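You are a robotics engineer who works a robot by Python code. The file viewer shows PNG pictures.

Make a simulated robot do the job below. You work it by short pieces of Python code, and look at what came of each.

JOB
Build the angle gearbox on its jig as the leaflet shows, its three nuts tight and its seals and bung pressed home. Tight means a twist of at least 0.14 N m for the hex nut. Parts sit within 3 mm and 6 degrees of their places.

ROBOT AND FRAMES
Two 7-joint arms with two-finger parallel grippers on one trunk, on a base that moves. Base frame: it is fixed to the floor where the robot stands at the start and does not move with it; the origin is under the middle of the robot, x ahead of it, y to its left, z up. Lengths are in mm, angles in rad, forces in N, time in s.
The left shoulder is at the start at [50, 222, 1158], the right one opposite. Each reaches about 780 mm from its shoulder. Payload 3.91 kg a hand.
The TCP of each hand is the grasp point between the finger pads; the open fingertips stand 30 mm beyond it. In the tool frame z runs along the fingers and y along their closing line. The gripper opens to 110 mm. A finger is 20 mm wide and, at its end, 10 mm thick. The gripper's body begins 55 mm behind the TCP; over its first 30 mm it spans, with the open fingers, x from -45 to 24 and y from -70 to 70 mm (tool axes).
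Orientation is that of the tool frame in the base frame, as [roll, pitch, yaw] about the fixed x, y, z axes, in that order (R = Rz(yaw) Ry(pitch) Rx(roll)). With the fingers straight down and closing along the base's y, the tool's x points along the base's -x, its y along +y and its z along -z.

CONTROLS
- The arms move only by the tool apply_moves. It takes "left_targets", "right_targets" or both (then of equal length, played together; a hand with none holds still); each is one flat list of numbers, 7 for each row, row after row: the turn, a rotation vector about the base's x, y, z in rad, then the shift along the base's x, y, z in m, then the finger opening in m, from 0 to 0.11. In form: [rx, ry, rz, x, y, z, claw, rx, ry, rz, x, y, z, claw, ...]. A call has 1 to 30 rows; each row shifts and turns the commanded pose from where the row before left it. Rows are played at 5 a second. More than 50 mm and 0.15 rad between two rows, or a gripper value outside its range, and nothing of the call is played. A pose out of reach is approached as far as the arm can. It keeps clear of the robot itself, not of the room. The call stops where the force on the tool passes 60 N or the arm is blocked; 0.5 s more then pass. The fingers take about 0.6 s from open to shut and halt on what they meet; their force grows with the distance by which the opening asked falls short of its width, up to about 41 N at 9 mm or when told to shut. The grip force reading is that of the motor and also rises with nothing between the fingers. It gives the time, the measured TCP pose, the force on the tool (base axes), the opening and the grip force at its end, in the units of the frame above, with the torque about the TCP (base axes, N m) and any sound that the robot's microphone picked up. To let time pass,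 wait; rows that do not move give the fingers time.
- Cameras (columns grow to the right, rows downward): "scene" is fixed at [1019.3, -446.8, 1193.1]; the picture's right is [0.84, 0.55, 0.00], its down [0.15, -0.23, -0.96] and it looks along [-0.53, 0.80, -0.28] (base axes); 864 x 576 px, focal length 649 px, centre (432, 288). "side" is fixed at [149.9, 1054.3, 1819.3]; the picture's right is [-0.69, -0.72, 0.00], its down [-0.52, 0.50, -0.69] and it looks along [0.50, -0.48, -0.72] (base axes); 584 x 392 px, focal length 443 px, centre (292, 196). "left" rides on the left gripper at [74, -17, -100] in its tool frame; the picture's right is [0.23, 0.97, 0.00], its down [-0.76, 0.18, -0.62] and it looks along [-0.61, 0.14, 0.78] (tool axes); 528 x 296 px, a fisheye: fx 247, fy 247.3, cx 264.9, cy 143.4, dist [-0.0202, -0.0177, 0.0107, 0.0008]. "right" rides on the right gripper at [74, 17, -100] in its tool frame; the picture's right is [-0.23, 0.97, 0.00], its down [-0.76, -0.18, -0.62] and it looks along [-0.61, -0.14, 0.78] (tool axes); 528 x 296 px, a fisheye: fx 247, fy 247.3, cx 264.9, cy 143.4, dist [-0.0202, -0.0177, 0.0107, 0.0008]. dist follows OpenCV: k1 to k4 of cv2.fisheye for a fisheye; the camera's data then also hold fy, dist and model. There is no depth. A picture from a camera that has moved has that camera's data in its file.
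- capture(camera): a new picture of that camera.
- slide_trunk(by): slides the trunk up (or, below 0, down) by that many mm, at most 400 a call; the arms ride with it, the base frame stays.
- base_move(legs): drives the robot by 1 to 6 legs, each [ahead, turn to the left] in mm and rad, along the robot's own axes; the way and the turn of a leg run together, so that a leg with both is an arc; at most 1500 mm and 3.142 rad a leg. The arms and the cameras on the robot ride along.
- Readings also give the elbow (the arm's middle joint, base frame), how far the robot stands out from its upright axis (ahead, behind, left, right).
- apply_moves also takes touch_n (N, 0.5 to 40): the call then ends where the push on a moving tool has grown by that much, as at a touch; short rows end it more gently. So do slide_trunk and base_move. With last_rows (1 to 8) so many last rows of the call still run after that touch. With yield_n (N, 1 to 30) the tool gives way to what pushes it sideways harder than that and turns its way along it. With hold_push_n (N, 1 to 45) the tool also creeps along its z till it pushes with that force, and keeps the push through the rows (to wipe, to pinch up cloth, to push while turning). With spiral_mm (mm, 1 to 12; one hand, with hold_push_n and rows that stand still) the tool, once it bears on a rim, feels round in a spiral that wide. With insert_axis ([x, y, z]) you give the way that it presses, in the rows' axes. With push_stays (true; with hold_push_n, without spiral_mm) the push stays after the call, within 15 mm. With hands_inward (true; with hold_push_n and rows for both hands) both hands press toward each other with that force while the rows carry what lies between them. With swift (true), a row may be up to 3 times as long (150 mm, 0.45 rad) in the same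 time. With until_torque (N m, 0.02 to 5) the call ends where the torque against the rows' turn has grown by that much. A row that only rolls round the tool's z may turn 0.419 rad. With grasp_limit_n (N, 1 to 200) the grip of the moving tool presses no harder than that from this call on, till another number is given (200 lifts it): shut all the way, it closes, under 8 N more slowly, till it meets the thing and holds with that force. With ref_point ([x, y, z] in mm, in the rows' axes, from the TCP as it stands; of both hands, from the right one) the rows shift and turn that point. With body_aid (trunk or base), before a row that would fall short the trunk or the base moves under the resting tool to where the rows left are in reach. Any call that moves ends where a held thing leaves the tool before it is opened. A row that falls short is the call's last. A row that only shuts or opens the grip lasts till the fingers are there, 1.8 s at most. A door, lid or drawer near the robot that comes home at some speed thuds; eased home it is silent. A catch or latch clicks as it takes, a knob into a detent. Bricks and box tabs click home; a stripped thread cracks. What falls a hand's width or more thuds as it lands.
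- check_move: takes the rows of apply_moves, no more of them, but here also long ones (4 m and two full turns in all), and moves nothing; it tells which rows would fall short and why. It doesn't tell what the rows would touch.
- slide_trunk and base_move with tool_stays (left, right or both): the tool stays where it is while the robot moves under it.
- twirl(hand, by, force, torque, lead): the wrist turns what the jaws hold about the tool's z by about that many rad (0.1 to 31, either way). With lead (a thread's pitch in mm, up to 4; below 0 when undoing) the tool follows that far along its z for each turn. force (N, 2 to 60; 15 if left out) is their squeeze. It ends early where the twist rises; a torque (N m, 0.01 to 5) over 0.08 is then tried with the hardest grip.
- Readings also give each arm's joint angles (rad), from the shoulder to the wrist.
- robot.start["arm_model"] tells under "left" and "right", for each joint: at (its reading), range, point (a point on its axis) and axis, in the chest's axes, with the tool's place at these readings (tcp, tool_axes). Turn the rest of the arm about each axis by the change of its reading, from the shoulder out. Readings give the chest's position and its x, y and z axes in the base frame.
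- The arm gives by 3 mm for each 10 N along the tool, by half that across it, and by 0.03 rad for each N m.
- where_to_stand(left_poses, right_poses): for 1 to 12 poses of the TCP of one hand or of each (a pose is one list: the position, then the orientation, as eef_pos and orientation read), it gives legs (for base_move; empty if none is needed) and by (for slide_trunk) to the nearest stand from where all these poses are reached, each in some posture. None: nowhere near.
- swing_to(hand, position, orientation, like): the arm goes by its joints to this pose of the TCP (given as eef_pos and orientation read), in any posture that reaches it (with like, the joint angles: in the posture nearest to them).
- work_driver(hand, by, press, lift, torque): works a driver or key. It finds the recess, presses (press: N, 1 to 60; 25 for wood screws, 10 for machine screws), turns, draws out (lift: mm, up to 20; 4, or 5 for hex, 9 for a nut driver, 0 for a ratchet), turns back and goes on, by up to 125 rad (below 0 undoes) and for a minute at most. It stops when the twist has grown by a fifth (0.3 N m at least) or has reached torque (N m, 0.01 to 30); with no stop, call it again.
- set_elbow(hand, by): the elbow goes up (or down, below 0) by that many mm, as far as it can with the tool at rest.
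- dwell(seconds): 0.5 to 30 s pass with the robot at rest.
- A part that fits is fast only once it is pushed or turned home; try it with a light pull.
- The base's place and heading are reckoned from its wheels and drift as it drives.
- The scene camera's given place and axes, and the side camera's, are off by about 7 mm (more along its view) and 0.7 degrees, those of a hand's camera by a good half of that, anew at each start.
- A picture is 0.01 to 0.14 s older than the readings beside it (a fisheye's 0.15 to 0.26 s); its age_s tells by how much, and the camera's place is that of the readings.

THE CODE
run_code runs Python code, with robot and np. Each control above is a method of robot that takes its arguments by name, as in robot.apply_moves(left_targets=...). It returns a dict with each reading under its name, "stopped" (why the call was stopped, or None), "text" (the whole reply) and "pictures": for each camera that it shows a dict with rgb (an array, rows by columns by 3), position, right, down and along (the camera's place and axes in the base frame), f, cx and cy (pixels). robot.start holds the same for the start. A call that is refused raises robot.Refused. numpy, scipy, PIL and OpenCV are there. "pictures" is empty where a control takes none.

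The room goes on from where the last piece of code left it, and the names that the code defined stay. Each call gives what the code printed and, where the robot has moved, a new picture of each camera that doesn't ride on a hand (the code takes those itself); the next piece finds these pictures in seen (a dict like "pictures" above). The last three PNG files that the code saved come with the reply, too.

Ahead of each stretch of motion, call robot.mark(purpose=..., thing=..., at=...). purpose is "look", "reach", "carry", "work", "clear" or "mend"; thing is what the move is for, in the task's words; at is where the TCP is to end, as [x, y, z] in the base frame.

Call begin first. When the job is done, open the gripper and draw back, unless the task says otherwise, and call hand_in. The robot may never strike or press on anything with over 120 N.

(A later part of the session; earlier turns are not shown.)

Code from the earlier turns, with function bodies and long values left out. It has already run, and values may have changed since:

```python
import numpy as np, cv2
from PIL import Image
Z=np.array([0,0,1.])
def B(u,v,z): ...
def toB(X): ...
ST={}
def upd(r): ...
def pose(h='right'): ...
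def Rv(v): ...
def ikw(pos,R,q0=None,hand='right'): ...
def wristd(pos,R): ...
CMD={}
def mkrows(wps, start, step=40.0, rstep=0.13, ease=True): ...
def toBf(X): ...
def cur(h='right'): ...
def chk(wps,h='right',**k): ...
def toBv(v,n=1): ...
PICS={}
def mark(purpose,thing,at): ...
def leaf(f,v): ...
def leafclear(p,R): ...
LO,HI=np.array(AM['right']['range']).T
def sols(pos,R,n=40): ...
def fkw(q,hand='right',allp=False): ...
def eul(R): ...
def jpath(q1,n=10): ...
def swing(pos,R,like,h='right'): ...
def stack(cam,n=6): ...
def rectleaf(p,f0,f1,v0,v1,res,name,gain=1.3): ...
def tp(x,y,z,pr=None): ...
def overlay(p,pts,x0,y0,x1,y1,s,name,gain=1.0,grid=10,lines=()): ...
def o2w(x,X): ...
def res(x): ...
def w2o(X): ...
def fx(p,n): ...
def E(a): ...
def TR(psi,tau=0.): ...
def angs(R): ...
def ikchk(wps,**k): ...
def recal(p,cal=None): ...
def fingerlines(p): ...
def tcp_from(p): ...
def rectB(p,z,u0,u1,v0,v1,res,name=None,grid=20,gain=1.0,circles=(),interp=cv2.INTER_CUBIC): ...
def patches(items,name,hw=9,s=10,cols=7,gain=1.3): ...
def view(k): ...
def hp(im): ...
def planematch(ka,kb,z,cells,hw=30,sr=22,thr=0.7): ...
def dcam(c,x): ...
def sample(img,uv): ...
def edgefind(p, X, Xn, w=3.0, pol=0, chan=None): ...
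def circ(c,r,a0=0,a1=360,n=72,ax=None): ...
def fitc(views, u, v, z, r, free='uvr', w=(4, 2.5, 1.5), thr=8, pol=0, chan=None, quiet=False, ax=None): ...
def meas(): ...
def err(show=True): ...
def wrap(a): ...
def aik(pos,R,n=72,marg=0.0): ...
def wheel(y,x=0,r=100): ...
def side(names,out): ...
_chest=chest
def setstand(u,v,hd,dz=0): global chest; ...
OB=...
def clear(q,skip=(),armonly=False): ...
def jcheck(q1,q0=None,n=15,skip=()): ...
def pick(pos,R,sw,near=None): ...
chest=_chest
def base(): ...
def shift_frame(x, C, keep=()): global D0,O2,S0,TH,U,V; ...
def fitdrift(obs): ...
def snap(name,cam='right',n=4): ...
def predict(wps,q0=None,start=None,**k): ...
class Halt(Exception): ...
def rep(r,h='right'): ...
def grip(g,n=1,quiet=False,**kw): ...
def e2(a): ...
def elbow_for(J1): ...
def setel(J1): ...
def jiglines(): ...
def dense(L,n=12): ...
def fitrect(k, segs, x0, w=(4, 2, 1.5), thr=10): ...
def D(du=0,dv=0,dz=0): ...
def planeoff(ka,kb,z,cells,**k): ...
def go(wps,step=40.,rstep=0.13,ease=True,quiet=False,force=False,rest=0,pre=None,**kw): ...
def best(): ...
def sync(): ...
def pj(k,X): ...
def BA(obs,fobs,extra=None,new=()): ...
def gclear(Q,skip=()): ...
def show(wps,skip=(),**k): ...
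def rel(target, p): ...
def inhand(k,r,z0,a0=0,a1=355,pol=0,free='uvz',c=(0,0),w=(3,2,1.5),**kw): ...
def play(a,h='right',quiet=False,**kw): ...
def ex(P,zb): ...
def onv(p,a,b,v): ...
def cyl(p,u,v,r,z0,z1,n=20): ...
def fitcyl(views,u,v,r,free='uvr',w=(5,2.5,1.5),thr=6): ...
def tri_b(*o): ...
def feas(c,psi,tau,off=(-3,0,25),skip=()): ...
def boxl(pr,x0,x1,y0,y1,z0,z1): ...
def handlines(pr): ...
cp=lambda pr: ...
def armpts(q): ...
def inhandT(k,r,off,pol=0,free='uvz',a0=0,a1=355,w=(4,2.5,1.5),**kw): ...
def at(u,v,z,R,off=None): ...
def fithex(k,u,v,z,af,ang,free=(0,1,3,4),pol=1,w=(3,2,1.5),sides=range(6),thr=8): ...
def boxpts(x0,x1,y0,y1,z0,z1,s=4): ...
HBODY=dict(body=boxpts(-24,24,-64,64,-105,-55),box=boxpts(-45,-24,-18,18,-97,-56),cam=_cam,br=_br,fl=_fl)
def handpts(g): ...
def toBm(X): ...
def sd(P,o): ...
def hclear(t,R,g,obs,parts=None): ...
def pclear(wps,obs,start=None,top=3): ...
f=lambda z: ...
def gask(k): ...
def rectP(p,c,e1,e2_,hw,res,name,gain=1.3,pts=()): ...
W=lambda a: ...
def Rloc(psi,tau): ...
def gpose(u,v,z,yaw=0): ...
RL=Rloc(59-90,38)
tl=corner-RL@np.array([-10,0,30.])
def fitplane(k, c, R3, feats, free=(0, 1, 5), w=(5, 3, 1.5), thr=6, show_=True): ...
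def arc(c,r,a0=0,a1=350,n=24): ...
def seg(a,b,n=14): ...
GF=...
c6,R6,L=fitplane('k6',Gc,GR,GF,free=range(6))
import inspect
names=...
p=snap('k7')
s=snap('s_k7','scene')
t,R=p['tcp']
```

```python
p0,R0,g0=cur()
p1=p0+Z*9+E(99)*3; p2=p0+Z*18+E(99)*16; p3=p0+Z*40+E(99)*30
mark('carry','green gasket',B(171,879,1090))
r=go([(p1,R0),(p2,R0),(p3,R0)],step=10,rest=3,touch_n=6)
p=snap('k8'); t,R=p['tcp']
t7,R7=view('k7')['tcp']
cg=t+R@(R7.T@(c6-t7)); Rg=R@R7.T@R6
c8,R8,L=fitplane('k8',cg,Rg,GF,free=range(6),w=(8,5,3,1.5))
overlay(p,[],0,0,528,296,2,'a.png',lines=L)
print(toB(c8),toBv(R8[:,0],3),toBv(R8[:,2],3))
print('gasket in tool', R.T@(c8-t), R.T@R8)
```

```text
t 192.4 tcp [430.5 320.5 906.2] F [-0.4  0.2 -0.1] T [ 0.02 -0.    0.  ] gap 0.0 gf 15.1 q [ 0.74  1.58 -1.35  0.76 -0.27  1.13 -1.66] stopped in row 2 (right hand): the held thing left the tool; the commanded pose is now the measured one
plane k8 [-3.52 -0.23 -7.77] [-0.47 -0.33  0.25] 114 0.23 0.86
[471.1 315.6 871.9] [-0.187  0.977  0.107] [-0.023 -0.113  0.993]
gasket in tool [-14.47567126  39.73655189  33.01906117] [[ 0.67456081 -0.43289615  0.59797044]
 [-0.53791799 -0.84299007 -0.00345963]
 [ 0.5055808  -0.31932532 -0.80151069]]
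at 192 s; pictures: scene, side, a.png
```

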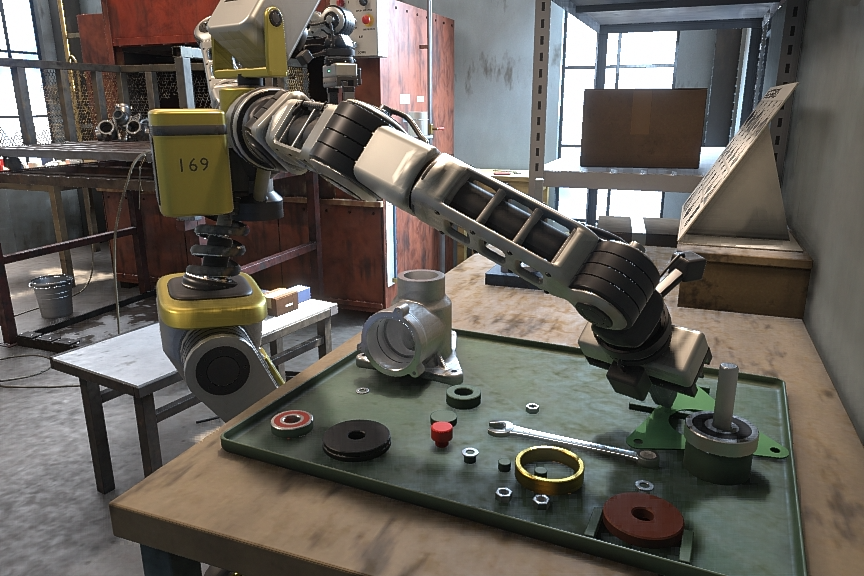

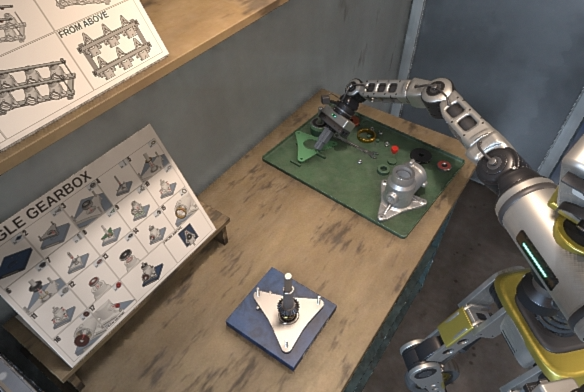

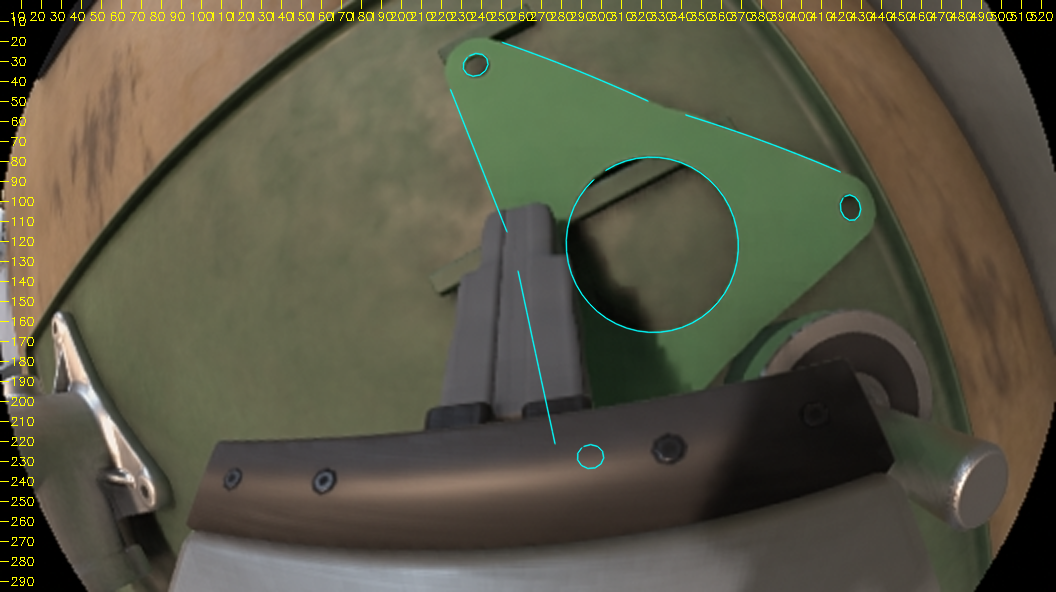

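```python
sync()
rectP(view('k8'),c8,R8[:,0],R8[:,1],110,0.3,'a.png',gain=1.6)
rectP(view('k7'),c6,R6[:,0],R6[:,1],110,0.3,'b.png',gain=1.6)
side(['a.png','b.png'],'c.png')
ims=[]
for k in ['k1','k2','k3','k4','k5']:
    ims.append(view(k)['rgb']); print(k,toB(view(k)['tcp'][0]),angs(view(k)['tcp'][1]))
ims.append(view('k8')['rgb'])
Image.fromarray(np.clip(np.vstack([np.hstack(ims[:3]),np.hstack(ims[3:])])*1.3,0,255).astype(np.uint8)).save('d.png')
```

```text
k1 [465.1 413.4 932.6] (np.float64(86.6), np.float64(-6.86), np.float64(0.28))
k2 [463.9 411.7 896.1] (np.float64(86.04), np.float64(-6.89), np.float64(0.07))
k3 [465.8 409.1 920. ] (np.float64(85.82), np.float64(-7.33), np.float64(0.54))
k4 [462.3 388.1 951.6] (np.float64(86.08), np.float64(-6.77), np.float64(0.3))
k5 [430.  313.3 916.8] (np.float64(68.33), np.float64(43.56), np.float64(-1.49))
at 192 s; pictures: c.png, d.png
```

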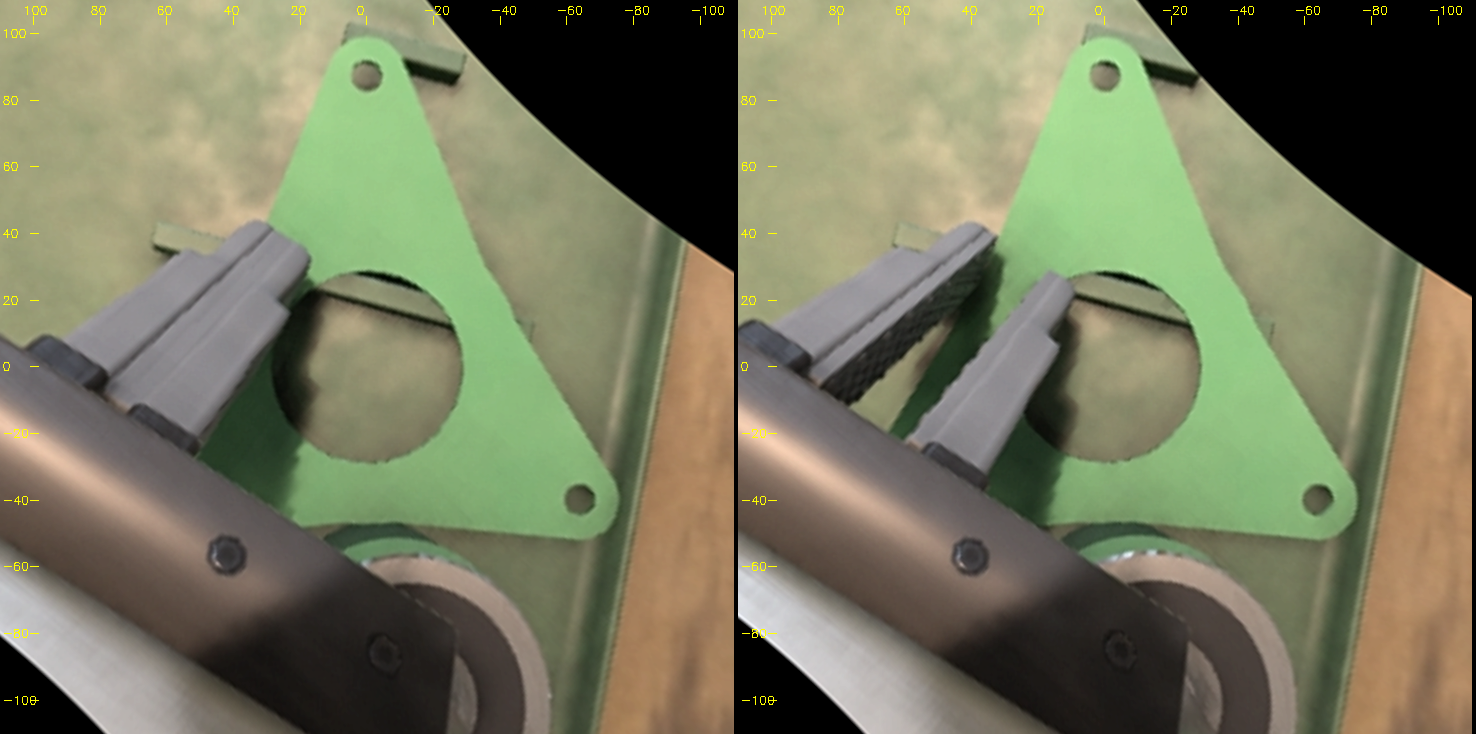

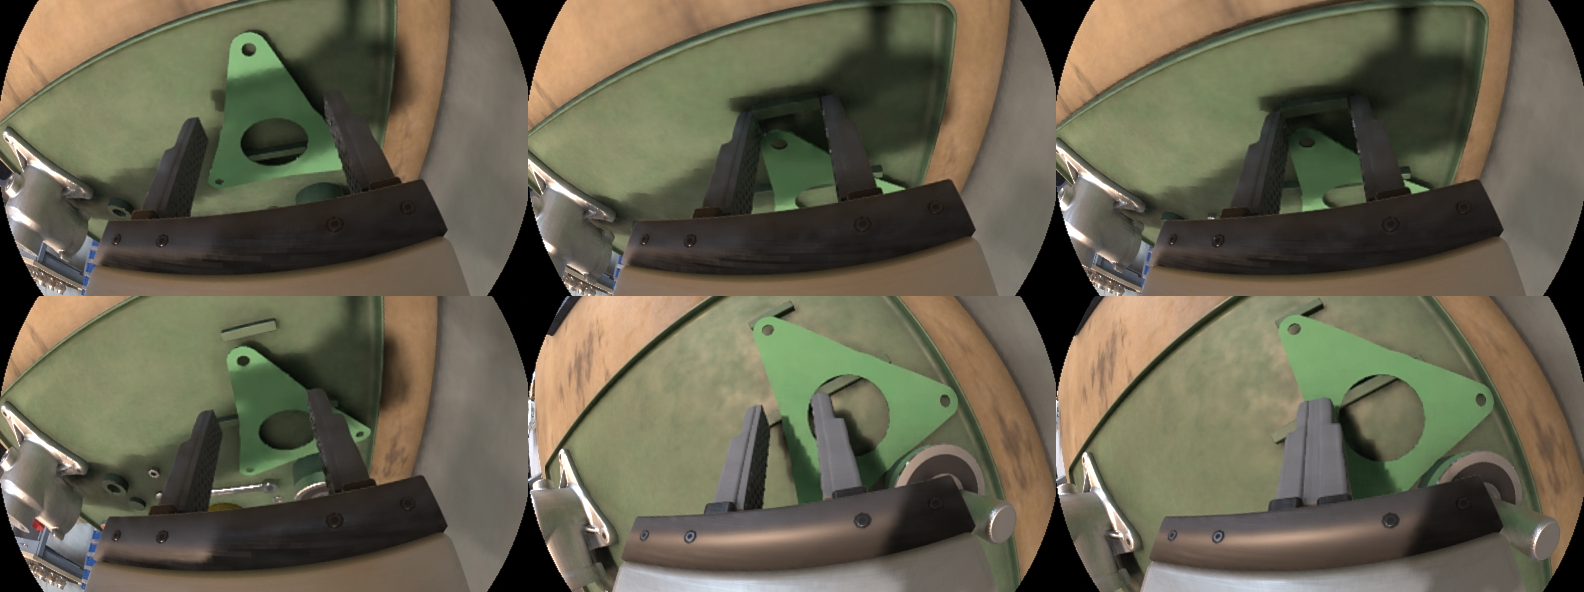

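```python
t,R=view('k8')['tcp']
CORN=np.array([-10,0,30.])
nn=np.array([0.524,0.852,0]); aa=np.array([0.852,-0.524,0])
def gfr(t,R,c,R3):
    x=R3.T@(t+R@CORN-c); return np.array([x@aa,x@nn,x[2]]).round(2), toB(t+R@CORN)
print('k8',gfr(t,R,c8,R8),'k6',gfr(*view('k6')['tcp'],c6,R6))
tgt=c8+R8@(aa*-8+nn*35.8+np.array([0,0,-7]))
d=tgt-(t+R@CORN); print(toB(tgt),toBv(d))
p0,R0,_=cur()
obs={'shaft':(488,242,8.6,970),'cb':(488,242,31.5,909)}
print(hclear(p0+d,R0,25,obs)[:3], hclear(*view('k6')['tcp'],15,obs)[:3])
pa=p0+d+Z*13
print(toB(p0),toB(pa))
mark('mend','green gasket',p0+d)
r=go([(p0+Z*1.5+(pa-p0)*0.3,R0,10),(pa,R0,25)],step=6,rest=3)
p=snap('k9'); t,R=p['tcp']
c9,R9,L=fitplane('k9',c8,R8,GF,free=range(6))
print(gfr(t,R,c9,R9),p['gap'])
def fsec(t,R,g,c,R3,dz):
    out=[]
    for s in(1,-1):
        P=np.array([t+R@np.array([x,s*y,z]) for x,y,z in[(-10,g/2,21),(10*0-0.5,g/2,30),(-0.5,g/2+10,30),(-10,g/2+10,21),(-10,g/2,21)]])-Z*dz
        out.append(((P-c)@R3)[:,:2])
    return out
rectP(view('k9'),c9,R9[:,0],R9[:,1],80,0.2,'a.png',gain=1.6,pts=fsec(t,R,p['gap'],c9,R9,13))
```

```text
k8 (array([ 2.44, 39.69,  5.23]), array([434.7, 331.4, 878.1])) k6 (array([-0.66, 37.69, -2.67]), array([435. , 328.1, 871.4]))
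[434.9 321.7 864.7] [  0.2  -9.7 -13.4]
[(3.7, 'body', 'shaft'), (6.2, 'body', 'cb'), (19.3, 'f+', 'cb')] [(6.2, 'body', 'shaft'), (12.9, 'body', 'cb'), (29.2, 'f+', 'cb')]
[430.8 319.8 906.6] [431.  310.1 906.1]
t 193.4 tcp [431.2 309.1 906.8] F [ 0.1 -0.3  0.5] T [0.02 0.03 0.  ] gap 25.0 gf 0.0 q [ 0.73  1.57 -1.35  0.71 -0.25  1.17 -1.69] 
plane k9 [-0.41  1.09  0.55] [ 0.32  0.66 -0.11] 119 0.24 0.86
(array([-7.78, 35.93,  6.06]), array([433.6, 320. , 878.2])) 25.0
at 193 s; pictures: scene, side, a.png
```

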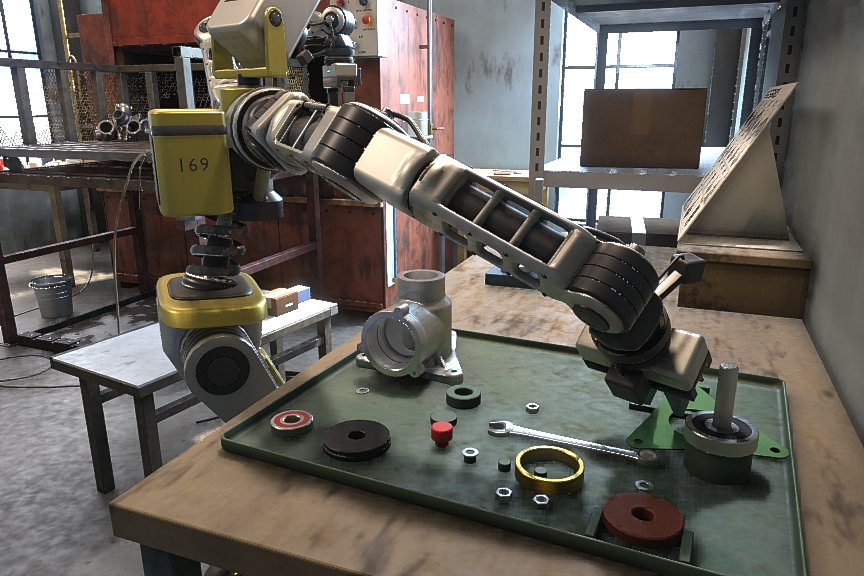

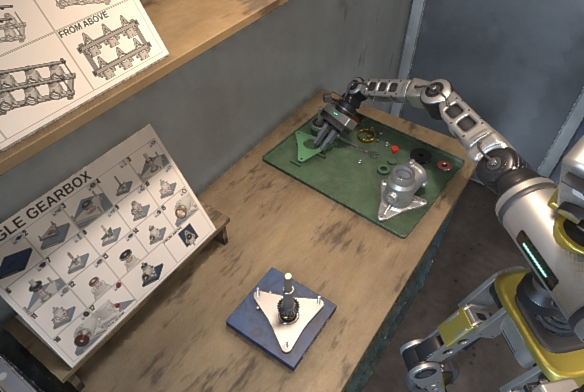

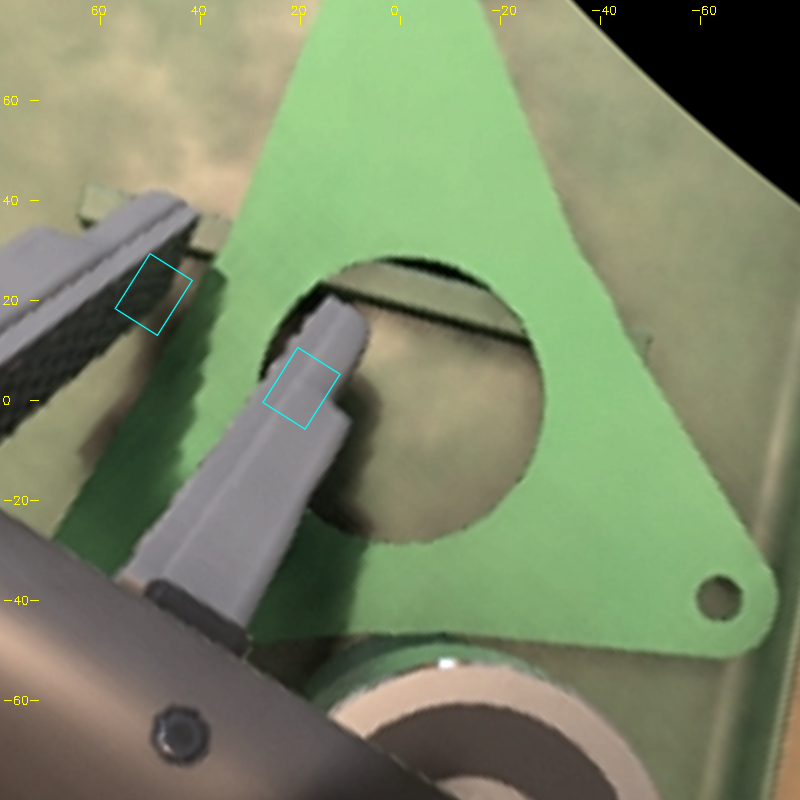

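```python
p0,R0,_=cur()
r=go([(p0-Z*13.5,R0)],step=3.5,rest=2,touch_n=3)
p=snap('k10'); t,R=p['tcp']
c10,R10,L=fitplane('k10',c9,R9,GF,free=range(6))
print(gfr(t,R,c10,R10),p['gap'])
overlay(p,[],0,0,528,296,2,'a.png',lines=L,grid=50,gain=1.3)
```

```text
t 195.0 tcp [429.6 310.2 892.8] F [-0.8 -0.3  2.4] T [ 0.02 -0.06 -0.02] gap 25.0 gf 0.1 q [ 0.7   1.54 -1.37  0.67 -0.21  1.17 -1.72] 
plane k10 [1.4  0.03 1.47] [ 0.28 -0.04  0.03] 116 0.26 0.81
(array([-8.79, 35.84, -8.06]), array([433.3, 321.6, 865.8])) 25.0
at 195 s; pictures: scene, side, a.png
```

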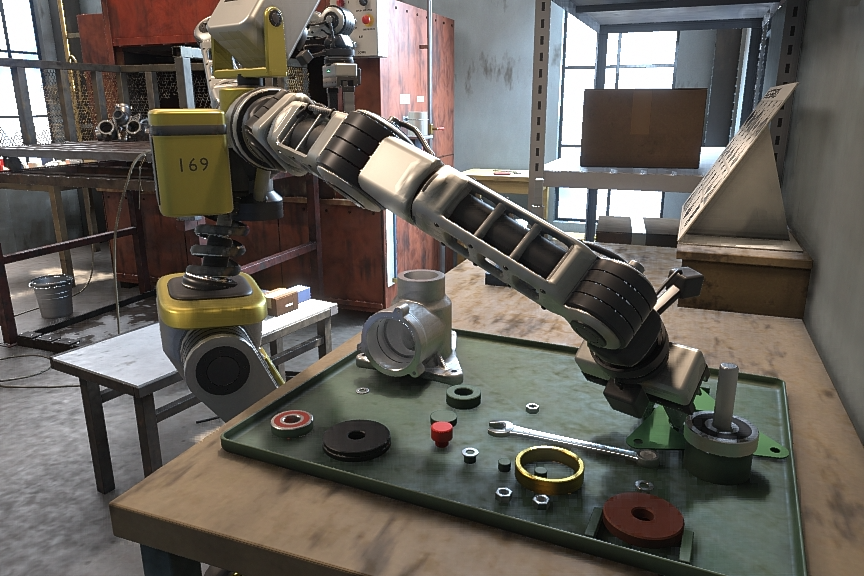

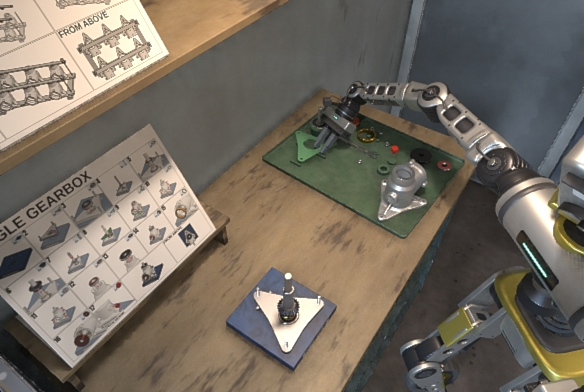

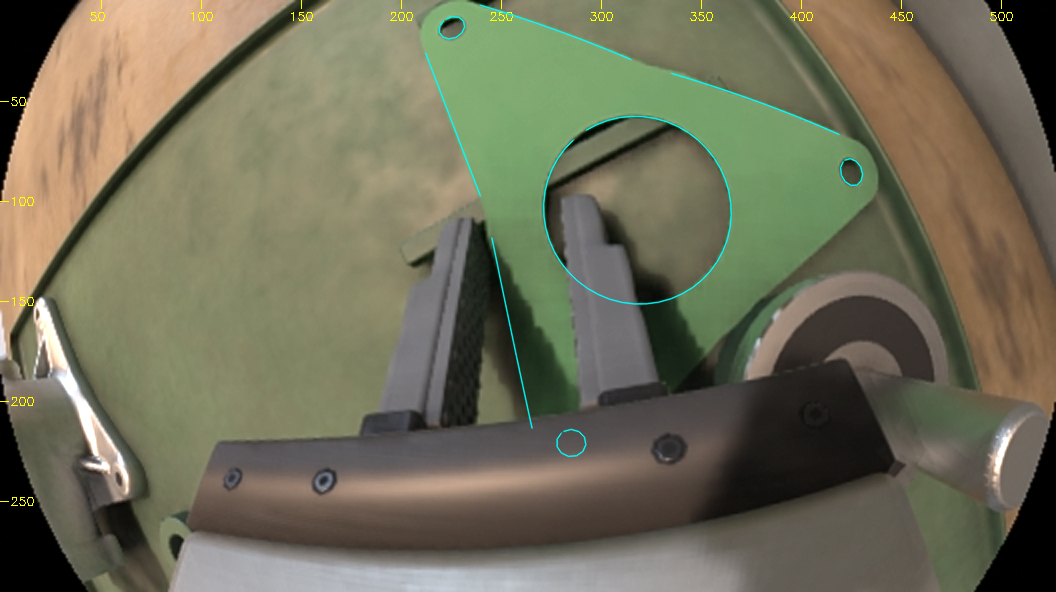

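```python
r=play([[0,0,0,0,0,0.0008,0.020],[0,0,0,0,0,0,0],[0,0,0,0,0,0,0],[0,0,0,0,0,0,0]],grasp_limit_n=16)
p=snap('k11'); t,R=p['tcp']
c11,R11,L=fitplane('k11',c10,R10,GF,free=range(6),w=(12,8,5,3,1.5))
print(gfr(t,R,c11,R11),p['gap'])
overlay(p,[],0,0,528,296,2,'a.png',lines=L,grid=50,gain=1.3)
```

```text
t 196.4 tcp [429.7 310.3 893.1] F [-0.3  3.1 -0.1] T [0.02 0.03 0.14] gap 18.3 gf 14.0 q [ 0.7   1.54 -1.36  0.67 -0.21  1.18 -1.73] 
plane k11 [-0.58  0.39  0.31] [ 0.35 -0.05 -2.25] 114 0.24 0.88
(array([-8.88, 35.97, -8.61]), array([433. , 322.4, 865.9])) 18.3
at 196 s; pictures: scene, side, a.png
```

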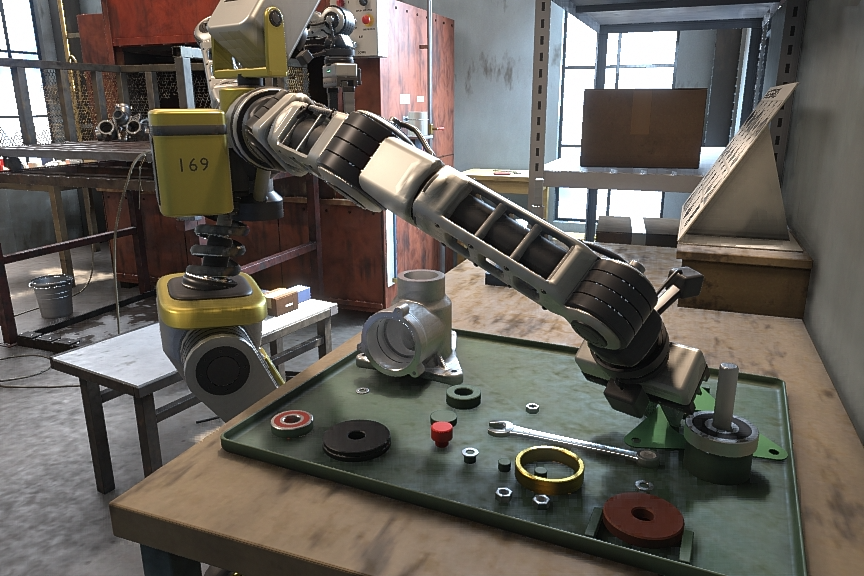

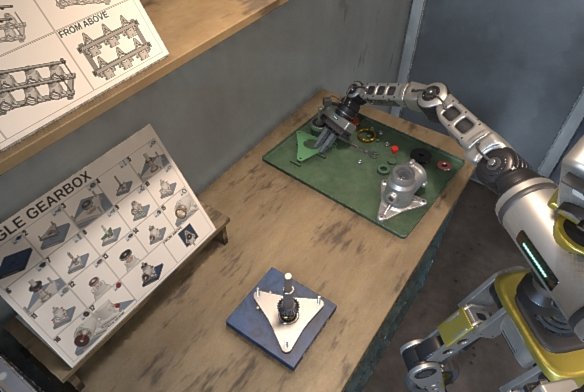

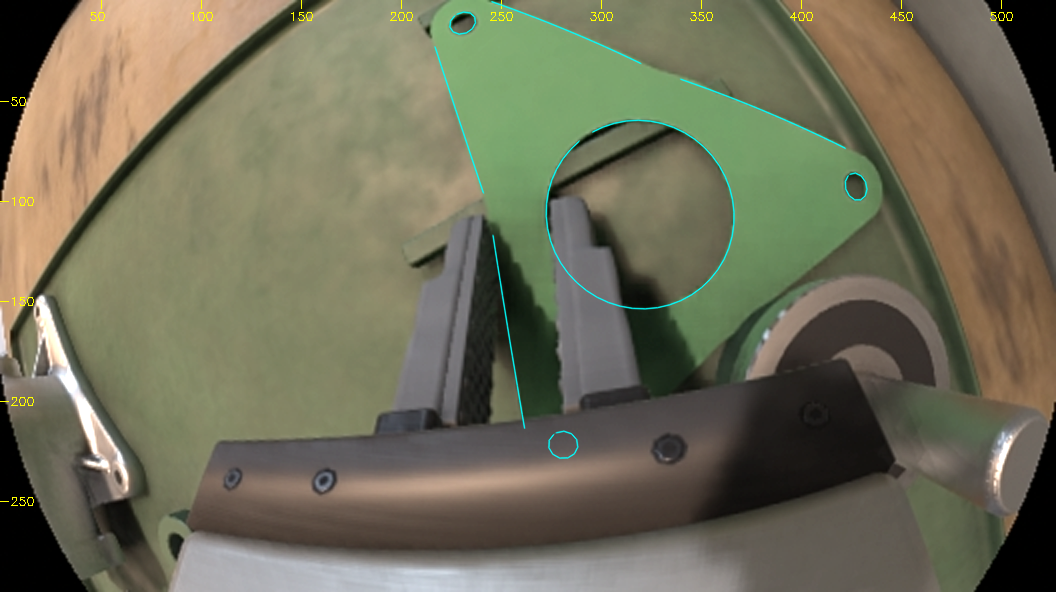

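```python
p0,R0,g0=cur()
p1=p0+Z*7+E(90)*5; p2=p0+Z*15+E(95)*16; p3=p0+Z*24+E(99)*28
mark('carry','green gasket',B(171,879,1090))
r=go([(p1,R0),(p2,R0),(p3,R0)],step=7,rest=3,touch_n=8)
p=snap('k12'); t,R=p['tcp']
t7,R7=view('k11')['tcp']
cg=t+R@(R7.T@(c11-t7)); Rg=R@R7.T@R11
c12,R12,L=fitplane('k12',cg,Rg,GF,free=range(6),w=(14,8,5,3,1.5))
overlay(p,[],0,0,528,296,2,'a.png',lines=L,grid=50,gain=1.3)
print(toB(c12),toBv(R12[:,0],3),toBv(R12[:,2],3),gfr(t,R,c12,R12))
```

```text
t 198.8 tcp [427.8 337.5 916.7] F [-0.4 -0.1  0.3] T [-0.02 -0.01 -0.01] gap 17.4 gf 15.4 q [ 0.74  1.63 -1.31  0.89 -0.31  1.06 -1.6 ] 
plane k12 [-2.9   0.93 -4.34] [ 2.92 -2.77 -3.7 ] 117 0.23 0.79
[466.5 339.7 893. ] [-0.078  0.987  0.141] [ 0.046 -0.137  0.989] (array([-8.34, 35.86, -6.66]), array([430.5, 349.3, 889.2]))
at 199 s; pictures: scene, side, a.png
```

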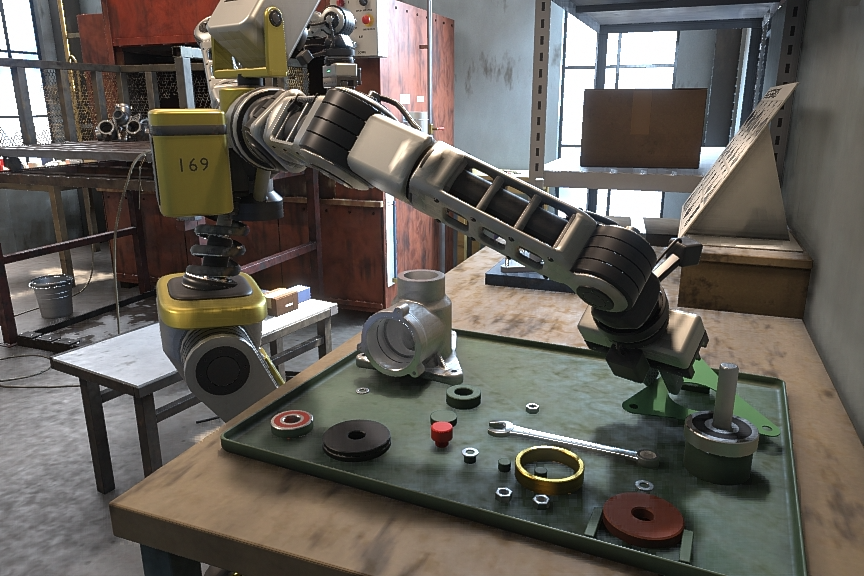

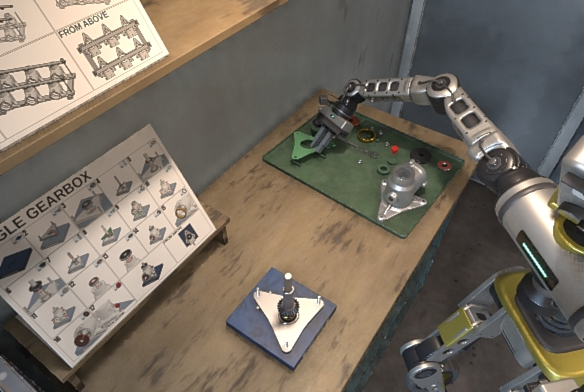

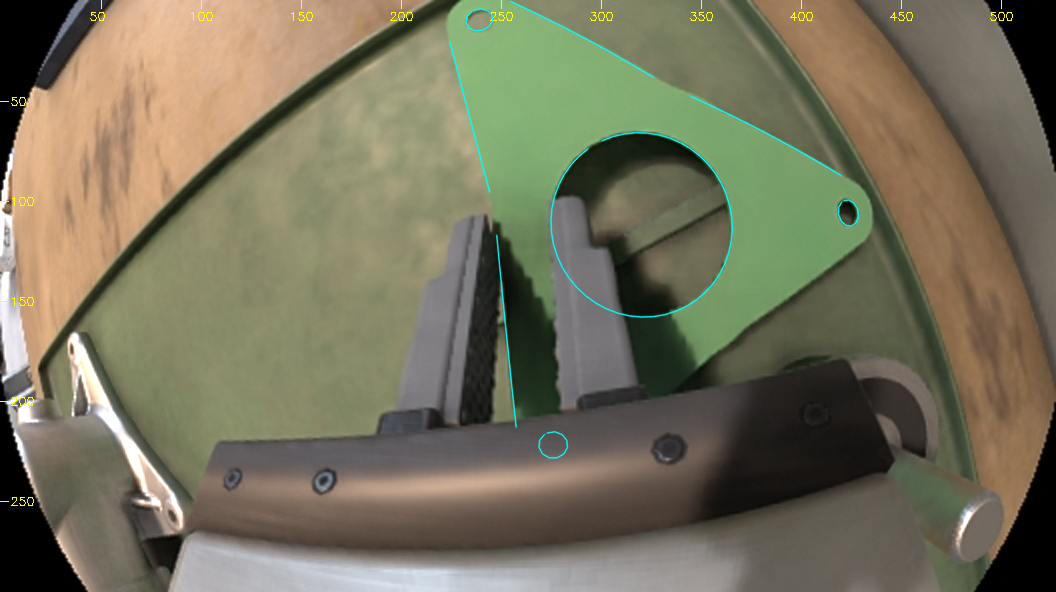

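```python
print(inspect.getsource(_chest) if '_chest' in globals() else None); print(chest is _chest, chest()[0])
p0,R0,_=cur()
r=upd(robot.slide_trunk(by=80)); CMD['right']=(p0+Z*80,R0); rep(r); print(r['text'][-400:])
err()
def refit(k,kprev,cp_,Rp_,feats,w=(14,8,5,3,1.5)):
    p=view(k); t,R=p['tcp']; t7,R7=view(kprev)['tcp']
    cg=t+R@(R7.T@(cp_-t7)); Rg=R@R7.T@Rp_
    c,R3,L=fitplane(k,cg,Rg,feats,free=range(6),w=w)
    overlay(p,[],0,0,528,296,2,'a.png',lines=L,grid=50,gain=1.3)
    print(toB(c),toBv(R3[:,0],3),toBv(R3[:,2],3),gfr(t,R,c,R3)); return c,R3
p=snap('k13'); c13,R13=refit('k13','k12',c12,R12,GF)
```

```text
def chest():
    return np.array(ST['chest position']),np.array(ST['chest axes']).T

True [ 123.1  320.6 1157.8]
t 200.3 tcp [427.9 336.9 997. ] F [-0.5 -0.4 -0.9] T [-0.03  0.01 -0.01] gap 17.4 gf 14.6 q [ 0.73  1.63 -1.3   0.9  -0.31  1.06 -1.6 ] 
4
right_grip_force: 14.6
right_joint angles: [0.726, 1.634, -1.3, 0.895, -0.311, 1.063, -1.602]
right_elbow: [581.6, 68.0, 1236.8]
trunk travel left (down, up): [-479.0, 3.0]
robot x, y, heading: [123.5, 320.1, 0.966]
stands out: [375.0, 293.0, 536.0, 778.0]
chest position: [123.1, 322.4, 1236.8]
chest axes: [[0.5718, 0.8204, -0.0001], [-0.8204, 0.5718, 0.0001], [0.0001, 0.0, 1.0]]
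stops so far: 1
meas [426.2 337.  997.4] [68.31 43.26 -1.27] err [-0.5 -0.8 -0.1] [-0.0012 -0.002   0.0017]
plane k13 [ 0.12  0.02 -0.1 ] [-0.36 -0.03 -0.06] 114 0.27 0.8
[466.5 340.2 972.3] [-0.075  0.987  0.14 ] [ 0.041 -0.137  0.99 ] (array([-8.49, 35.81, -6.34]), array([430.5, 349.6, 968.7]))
at 200 s; pictures: scene, side, a.png
```

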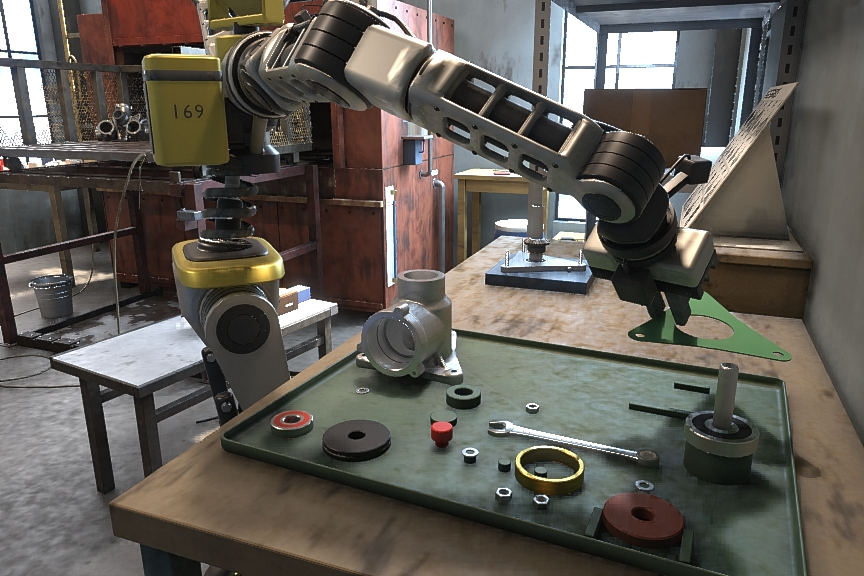

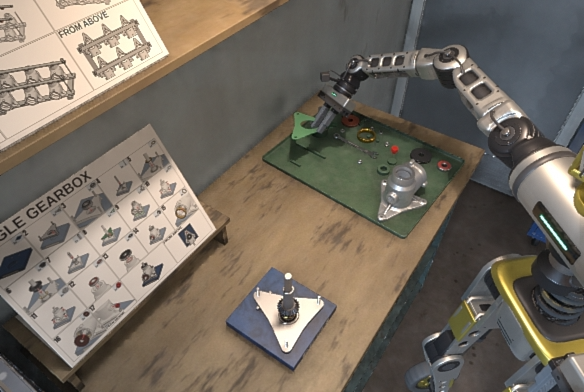

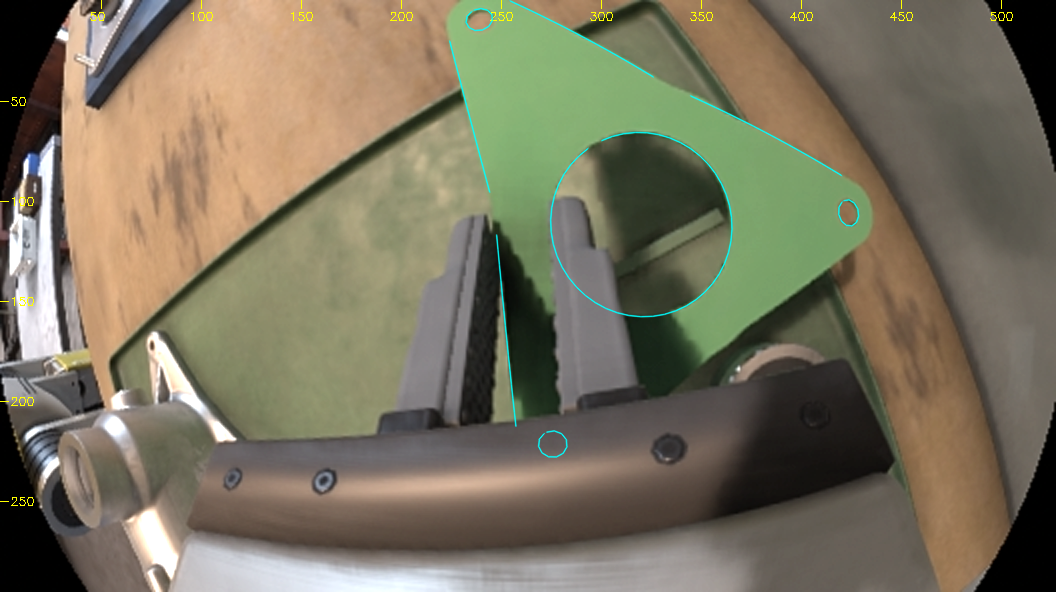

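```python
t,R=view('k13')['tcp']
tl=R13.T@(t-c13); RL=R13.T@R
print(tl, angs(gpose(171,879,943,0)[1]))
obsJ={'shaft':(172,879,8.6,1057),'tube':(171.5,879,12.1,1005),'gear':(171.5,879,25,935),'gear2':(171.5,879,19,940.5),'sA':(258.9,877,3,926),'sB':(131.3,943,3,926),'sC':(129.4,815,3,926)}
for z in(1070,1040,1010,990,960,948,943,938):
    t_,R_=gpose(171.5,879,z,-1); print(z,hclear(t_,R_,17.4,obsJ)[:3])
wps=[gpose(430,440,1010,80),gpose(300,660,1070,40),gpose(190,850,1085,5),gpose(171.5,879,1075,-1)]
show(wps)
q,st=show(wps)
show([gpose(171.5,879,943,-1)],q0=q,start=st)
```

```text
[ 3.43713118 41.10633229 23.600664  ] (np.float64(-26.04), np.float64(36.87), np.float64(3.81))
1070 [(12.6, 'f+', 'shaft'), (37.1, 'f-', 'shaft'), (60.2, 'f+', 'tube')]
1040 [(9.2, 'f+', 'shaft'), (30.6, 'f+', 'tube'), (36.5, 'f-', 'shaft')]
1010 [(6.2, 'f+', 'tube'), (8.1, 'f+', 'shaft'), (33.2, 'f-', 'tube')]
990 [(5.9, 'f+', 'tube'), (8.1, 'f+', 'shaft'), (27.1, 'body', 'shaft')]
960 [(4.6, 'f+', 'tube'), (8.1, 'f+', 'shaft'), (14.4, 'f+', 'gear2')]
948 [(2.4, 'f+', 'gear2'), (4.6, 'f+', 'tube'), (7.4, 'f+', 'gear')]
943 [(-0.9, 'f+', 'gear2'), (2.5, 'f+', 'gear'), (4.6, 'f+', 'tube')]
938 [(-2.3, 'f+', 'gear'), (-1.0, 'f+', 'gear2'), (4.6, 'f+', 'tube')]
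rows 17 worst 175.6 arm clear (131, 'cart') qend [-1.12  2.54  1.17  1.77  1.45 -1.55 -0.87] margin [0.03 0.03 1.29 0.44 1.41 0.44 1.52] maxwd 560 elbow z 1257
   hand clear (85, 'cart')
rows 17 worst 175.6 arm clear (131, 'cart') qend [-1.12  2.54  1.17  1.77  1.45 -1.55 -0.87] margin [0.03 0.03 1.29 0.44 1.41 0.44 1.52] maxwd 560 elbow z 1257
   hand clear (85, 'cart')
rows 4 worst 211.4 arm clear (115, 'jshaft') qend [-1.12  2.54  0.91  1.84  1.4  -1.26 -0.76] margin [0.03 0.03 1.45 0.67 1.42 0.51 2.15] maxwd 572 elbow z 1336
   hand clear (66, 'jshaft')
at 200 s; pictures: none, as the robot has not moved
```

```python
print(LO,HI)
a,Q,worst,cl,pp=predict(wps)
for q,(p,R,g) in zip(Q,pp): print(toB(p),q.round(2),toB(fkw(q,allp=True)[2][3]))
for w in wps+[gpose(171.5,879,946,-1)]:
    S=aik(w[0],w[1],36,0.05); S=S[(S[:,5]>0)&(S[:,2]<0.3)]
    print(toB(w[0])); print(S.round(2)[::2])
```

```text
[-1.15192 -0.40143 -2.56563  0.03491 -2.86234 -2.00713 -3.00197] [2.96706 2.56563 2.56563 2.51327 2.86234 2.00713 3.00197]
[ 420.8  358.2 1004.4] [ 0.72  1.71 -1.28  1.08 -0.37  0.92 -1.48] [ 103.3  233.7 1257. ]
[ 409.3  395.3 1016.7] [ 0.67  1.79 -1.18  1.35 -0.56  0.71 -1.2 ] [  91.5  226.2 1278.9]
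[ 396.9  432.1 1028.2] [ 0.52  1.85 -1.01  1.56 -0.81  0.55 -0.83] [  88.6  228.6 1299.5]
[ 383.1  468.5 1038.8] [ 0.28  1.92 -0.79  1.72 -1.08  0.42 -0.38] [  93.4  242.3 1326.2]
[ 367.8  504.5 1049.3] [-0.04  2.08 -0.56  1.86 -1.33  0.27  0.14] [ 103.2  279.5 1371.7]
[ 351.2  540.1 1059.8] [-0.42  2.54 -0.51  1.96 -1.13 -0.11  0.43] [ 105.7  406.2 1447.6]
[ 333.7  575.7 1069.8] [-0.4   2.54 -0.35  2.04  0.72 -0.18 -1.28] [ 101.9  405.9 1451.1]
[ 316.   611.3 1078.8] [-0.42  2.54 -0.16  2.07  1.05 -0.4  -1.45] [ 104.6  412.7 1449.9]
[ 298.2  647.  1086.4] [-0.49  2.54  0.05  2.07  1.2  -0.61 -1.42] [ 113.   426.1 1443.5]
[ 281.   683.1 1092.3] [-0.6   2.54  0.28  2.03  1.29 -0.83 -1.37] [ 126.6  445.1 1429.9]
[ 264.6  719.8 1096.6] [-0.77  2.54  0.54  1.95  1.34 -1.08 -1.3 ] [ 144.7  469.  1405.4]
[ 248.5  757.1 1100.5] [-1.    2.54  0.88  1.82  1.32 -1.37 -1.25] [ 166.2  496.6 1361.9]
[ 232.5  794.7 1104. ] [-1.12  2.54  1.07  1.77  1.31 -1.52 -1.2 ] [ 174.   507.  1338.6]
[ 216.4  832.1 1106.7] [-1.12  2.54  1.12  1.77  1.34 -1.55 -1.12] [ 173.6  507.2 1339.4]
[ 200.2  868.9 1108.3] [-1.12  2.54  1.15  1.76  1.38 -1.56 -1.03] [ 173.4  507.2 1340. ]
[ 183.4  904.5 1105.6] [-1.12  2.54  1.17  1.76  1.43 -1.56 -0.93] [ 173.2  507.3 1340.4]
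[ 175.7  920.  1098.6] [-1.12  2.54  1.17  1.77  1.45 -1.55 -0.87] [ 173.3  507.3 1340.3]
[ 390.1  450.5 1033.6]
[[   2.77    2.06   -2.43    1.65   -1.83    1.25   -0.43 -120.     66.45  238.05 1110.49]
 [   2.31    1.88   -2.25    1.65   -1.61    0.99   -0.39 -100.     69.33  213.07 1175.62]
 [   1.38    1.79   -1.59    1.65   -1.36    0.73   -0.42  -80.     77.55  211.37 1244.94]
 [   0.43    1.88   -0.91    1.65   -0.98    0.5    -0.6   -60.     90.11  233.15 1310.07]
 [  -0.05    2.06   -0.71    1.65   -0.26    0.34   -1.12  -40.    105.51  275.8  1363.17]
 [  -0.35    2.25   -0.7     1.65    0.65    0.39   -1.84  -20.    121.87  334.16 1397.83]
 [  -0.59    2.44   -0.77    1.65    1.18    0.6    -2.17    0.    137.24  401.2  1409.86]]
[ 276.2  693.7 1093.6]
[[   0.9     0.87   -0.69    2.01   -2.53    1.91    1.14 -120.    172.79  414.71 1123.03]
 [   1.31    1.04   -1.23    2.01   -2.29    1.7     1.37 -100.    189.6   392.11 1200.19]
 [   1.89    1.04   -1.92    2.01   -2.11    1.46    1.54  -80.    188.05  390.78 1282.3 ]
 [   2.3     0.87   -2.45    2.01   -1.96    1.19    1.68  -60.    168.35  410.89 1359.46]]
[ 189.8  891.2 1108.6]
[[   1.7     0.1    -1.71    1.05   -1.94    1.88    2.    -80.    114.32  654.33 1271.32]
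 [   1.86    0.05   -2.03    1.05   -1.63    1.71    2.04  -60.     99.23  658.07 1313.67]
 [   2.     -0.05   -2.33    1.05   -1.33    1.53    2.03  -40.     71.6   666.98 1348.19]]
[ 175.7  920.  1098.6]
[[   1.59   -0.09   -1.56    0.74   -2.12    1.94    1.96  -90.     73.92  692.21 1243.68]
 [   1.72   -0.11   -1.87    0.74   -1.78    1.82    2.01  -70.     68.67  693.22 1273.71]
 [   1.83   -0.16   -2.19    0.74   -1.45    1.7     2.01  -50.     54.02  697.5  1300.12]
 [   1.92   -0.25   -2.49    0.74   -1.13    1.57    1.98  -30.     31.73  704.54 1319.72]]
[175.7 920.  969.6]
[[   1.05   -0.35   -0.39    0.59    2.68    1.82    1.63 -170.     -2.64  703.94 1113.87]
 [   1.27   -0.16   -1.34    0.59   -2.53    1.8     1.94 -110.     48.43  695.77 1155.77]
 [   1.37   -0.15   -1.66    0.59   -2.18    1.72    2.01  -90.     53.71  698.84 1178.07]
 [   1.47   -0.18   -1.98    0.59   -1.84    1.63    2.06  -70.     51.38  704.48 1200.36]
 [   1.56   -0.23   -2.3     0.59   -1.51    1.53    2.07  -50.     41.73  712.01 1219.97]]
at 200 s; pictures: none, as the robot has not moved
```

```python
cands={'A':[gpose(490,440,975,92),gpose(460,600,990,75),gpose(350,760,1050,40),gpose(220,860,1082,10),gpose(171.5,879,1075,-1)],
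'B':[gpose(480,450,975,85),gpose(430,620,990,60),gpose(320,770,1050,30),gpose(215,858,1082,8),gpose(171.5,879,1075,-1)],
'C':[gpose(470,460,965,80),gpose(410,630,985,55),gpose(310,770,1050,28),gpose(215,858,1082,8),gpose(171.5,879,1075,-1)]}
for k,w in cands.items():
    print(k); show(w)
    a,Q,worst,cl,pp=predict(w); print(Q[:,:3].round(2).T)
```

```text
A
rows 18 worst 0.3 arm clear (109, 'jshaft') qend [ 1.55 -0.09 -1.46  0.74 -2.23  1.98  1.93] margin [1.41 0.31 1.11 0.71 0.33 0.03 1.07] maxwd 560 elbow z 1172
   hand clear (23, 'jshaft')
[[ 0.75  0.78  0.82  0.85  0.89  0.95  1.    1.05  1.1   1.16  1.21  1.26  1.31  1.35  1.39  1.46  1.54  1.55]
 [ 1.62  1.59  1.55  1.51  1.47  1.4   1.33  1.23  1.12  1.    0.86  0.72  0.56  0.39  0.23  0.09 -0.03 -0.09]
 [-1.25 -1.16 -1.11 -1.09 -1.09 -1.1  -1.1  -1.11 -1.12 -1.13 -1.14 -1.16 -1.17 -1.18 -1.19 -1.27 -1.43 -1.46]]
B
rows 18 worst 0.2 arm clear (103, 'jshaft') qend [ 1.55 -0.09 -1.46  0.74 -2.23  1.98  1.94] margin [1.41 0.31 1.1  0.71 0.25 0.03 1.07] maxwd 560 elbow z 1150
   hand clear (23, 'jshaft')
[[ 0.74  0.74  0.74  0.75  0.79  0.83  0.88  0.93  0.98  1.04  1.1   1.17  1.22  1.27  1.35  1.49  1.54  1.55]
 [ 1.65  1.64  1.61  1.57  1.51  1.43  1.34  1.23  1.11  0.97  0.84  0.69  0.55  0.39  0.25  0.12 -0.02 -0.09]
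 [-1.26 -1.18 -1.09 -1.04 -1.01 -1.   -1.   -1.   -1.   -1.02 -1.03 -1.05 -1.07 -1.08 -1.14 -1.34 -1.42 -1.46]]
C
rows 18 worst 0.2 arm clear (102, 'jshaft') qend [ 1.55 -0.09 -1.46  0.74 -2.23  1.98  1.94] margin [1.41 0.31 1.1  0.71 0.2  0.03 1.07] maxwd 560 elbow z 1138
   hand clear (23, 'jshaft')
[[ 0.73  0.71  0.67  0.66  0.69  0.74  0.79  0.84  0.9   0.97  1.04  1.11  1.18  1.24  1.37  1.49  1.54  1.55]
 [ 1.66  1.67  1.65  1.59  1.52  1.44  1.34  1.22  1.09  0.96  0.82  0.68  0.53  0.38  0.25  0.12 -0.03 -0.09]
 [-1.28 -1.2  -1.1  -1.01 -0.97 -0.95 -0.93 -0.93 -0.94 -0.95 -0.97 -0.99 -1.01 -1.03 -1.17 -1.34 -1.42 -1.46]]
at 200 s; pictures: none, as the robot has not moved
```

```python
w=[gpose(490,440,975,92),gpose(460,600,995,75),gpose(350,760,1055,40),gpose(222,858,1086,10),gpose(171.5,877.5,1076,-1)]
chk(w)
a,pp=mkrows(w,cur())
txt=robot.check_move(right_targets=[float(x) for x in a.ravel()])['text']; print(txt)
```

```text
rows 18 ik worst 0.3 q [ 1.56 -0.08 -1.48  0.76 -2.21  1.98  1.94] wrist d 559
every row is in reach
every row is in reach
at 200 s; pictures: scene, side
```

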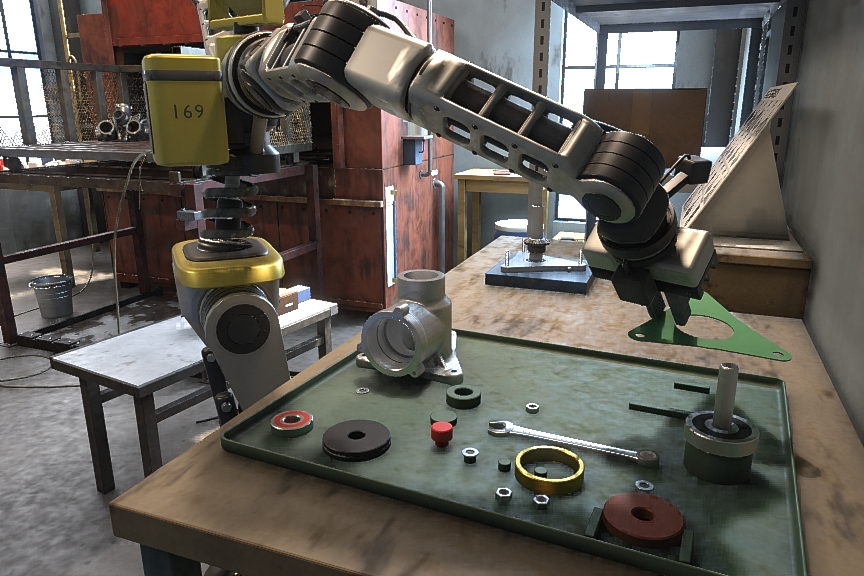

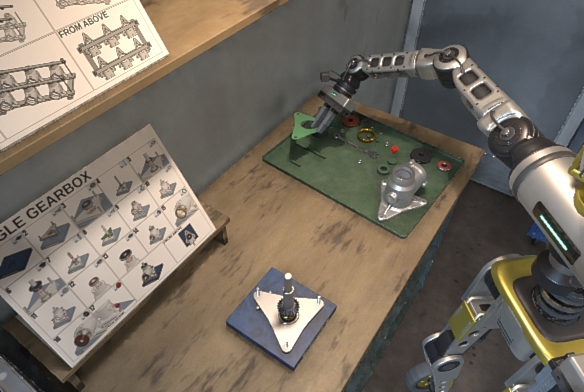

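```python
mark('carry','green gasket',gpose(171.5,879,945,-1)[0])
r=go(w,step=34,rstep=0.11,rest=3)
err()
p=snap('k14'); c14,R14=refit('k14','k13',c13,R13,GF)
print(toB(ST['right_elbow']))
```

```text
t 205.3 tcp [ 177.6  917.1 1098.9] F [0.  0.7 0.4] T [ 0.04  0.01 -0.03] gap 17.5 gf 14.8 q [ 1.55 -0.08 -1.48  0.76 -2.22  1.96  1.94] 
meas [ 176.3  918.1 1097.9] [-26.73  37.04   3.92] err [ 0.6 -0.5 -1.7] [-0.0031 -0.0017  0.0055]
plane k14 [-0.04 -0.11  0.51] [1.25 0.82 0.13] 113 0.23 0.84
[ 172.4  876.8 1075. ] [ 1.    -0.009 -0.012] [ 0.012 -0.019  1.   ] (array([-8.27, 35.87, -7.45]), array([ 184.3,  911.7, 1068. ]))
[  75.1  691.8 1239. ]
at 205 s; pictures: scene, side, a.png
```

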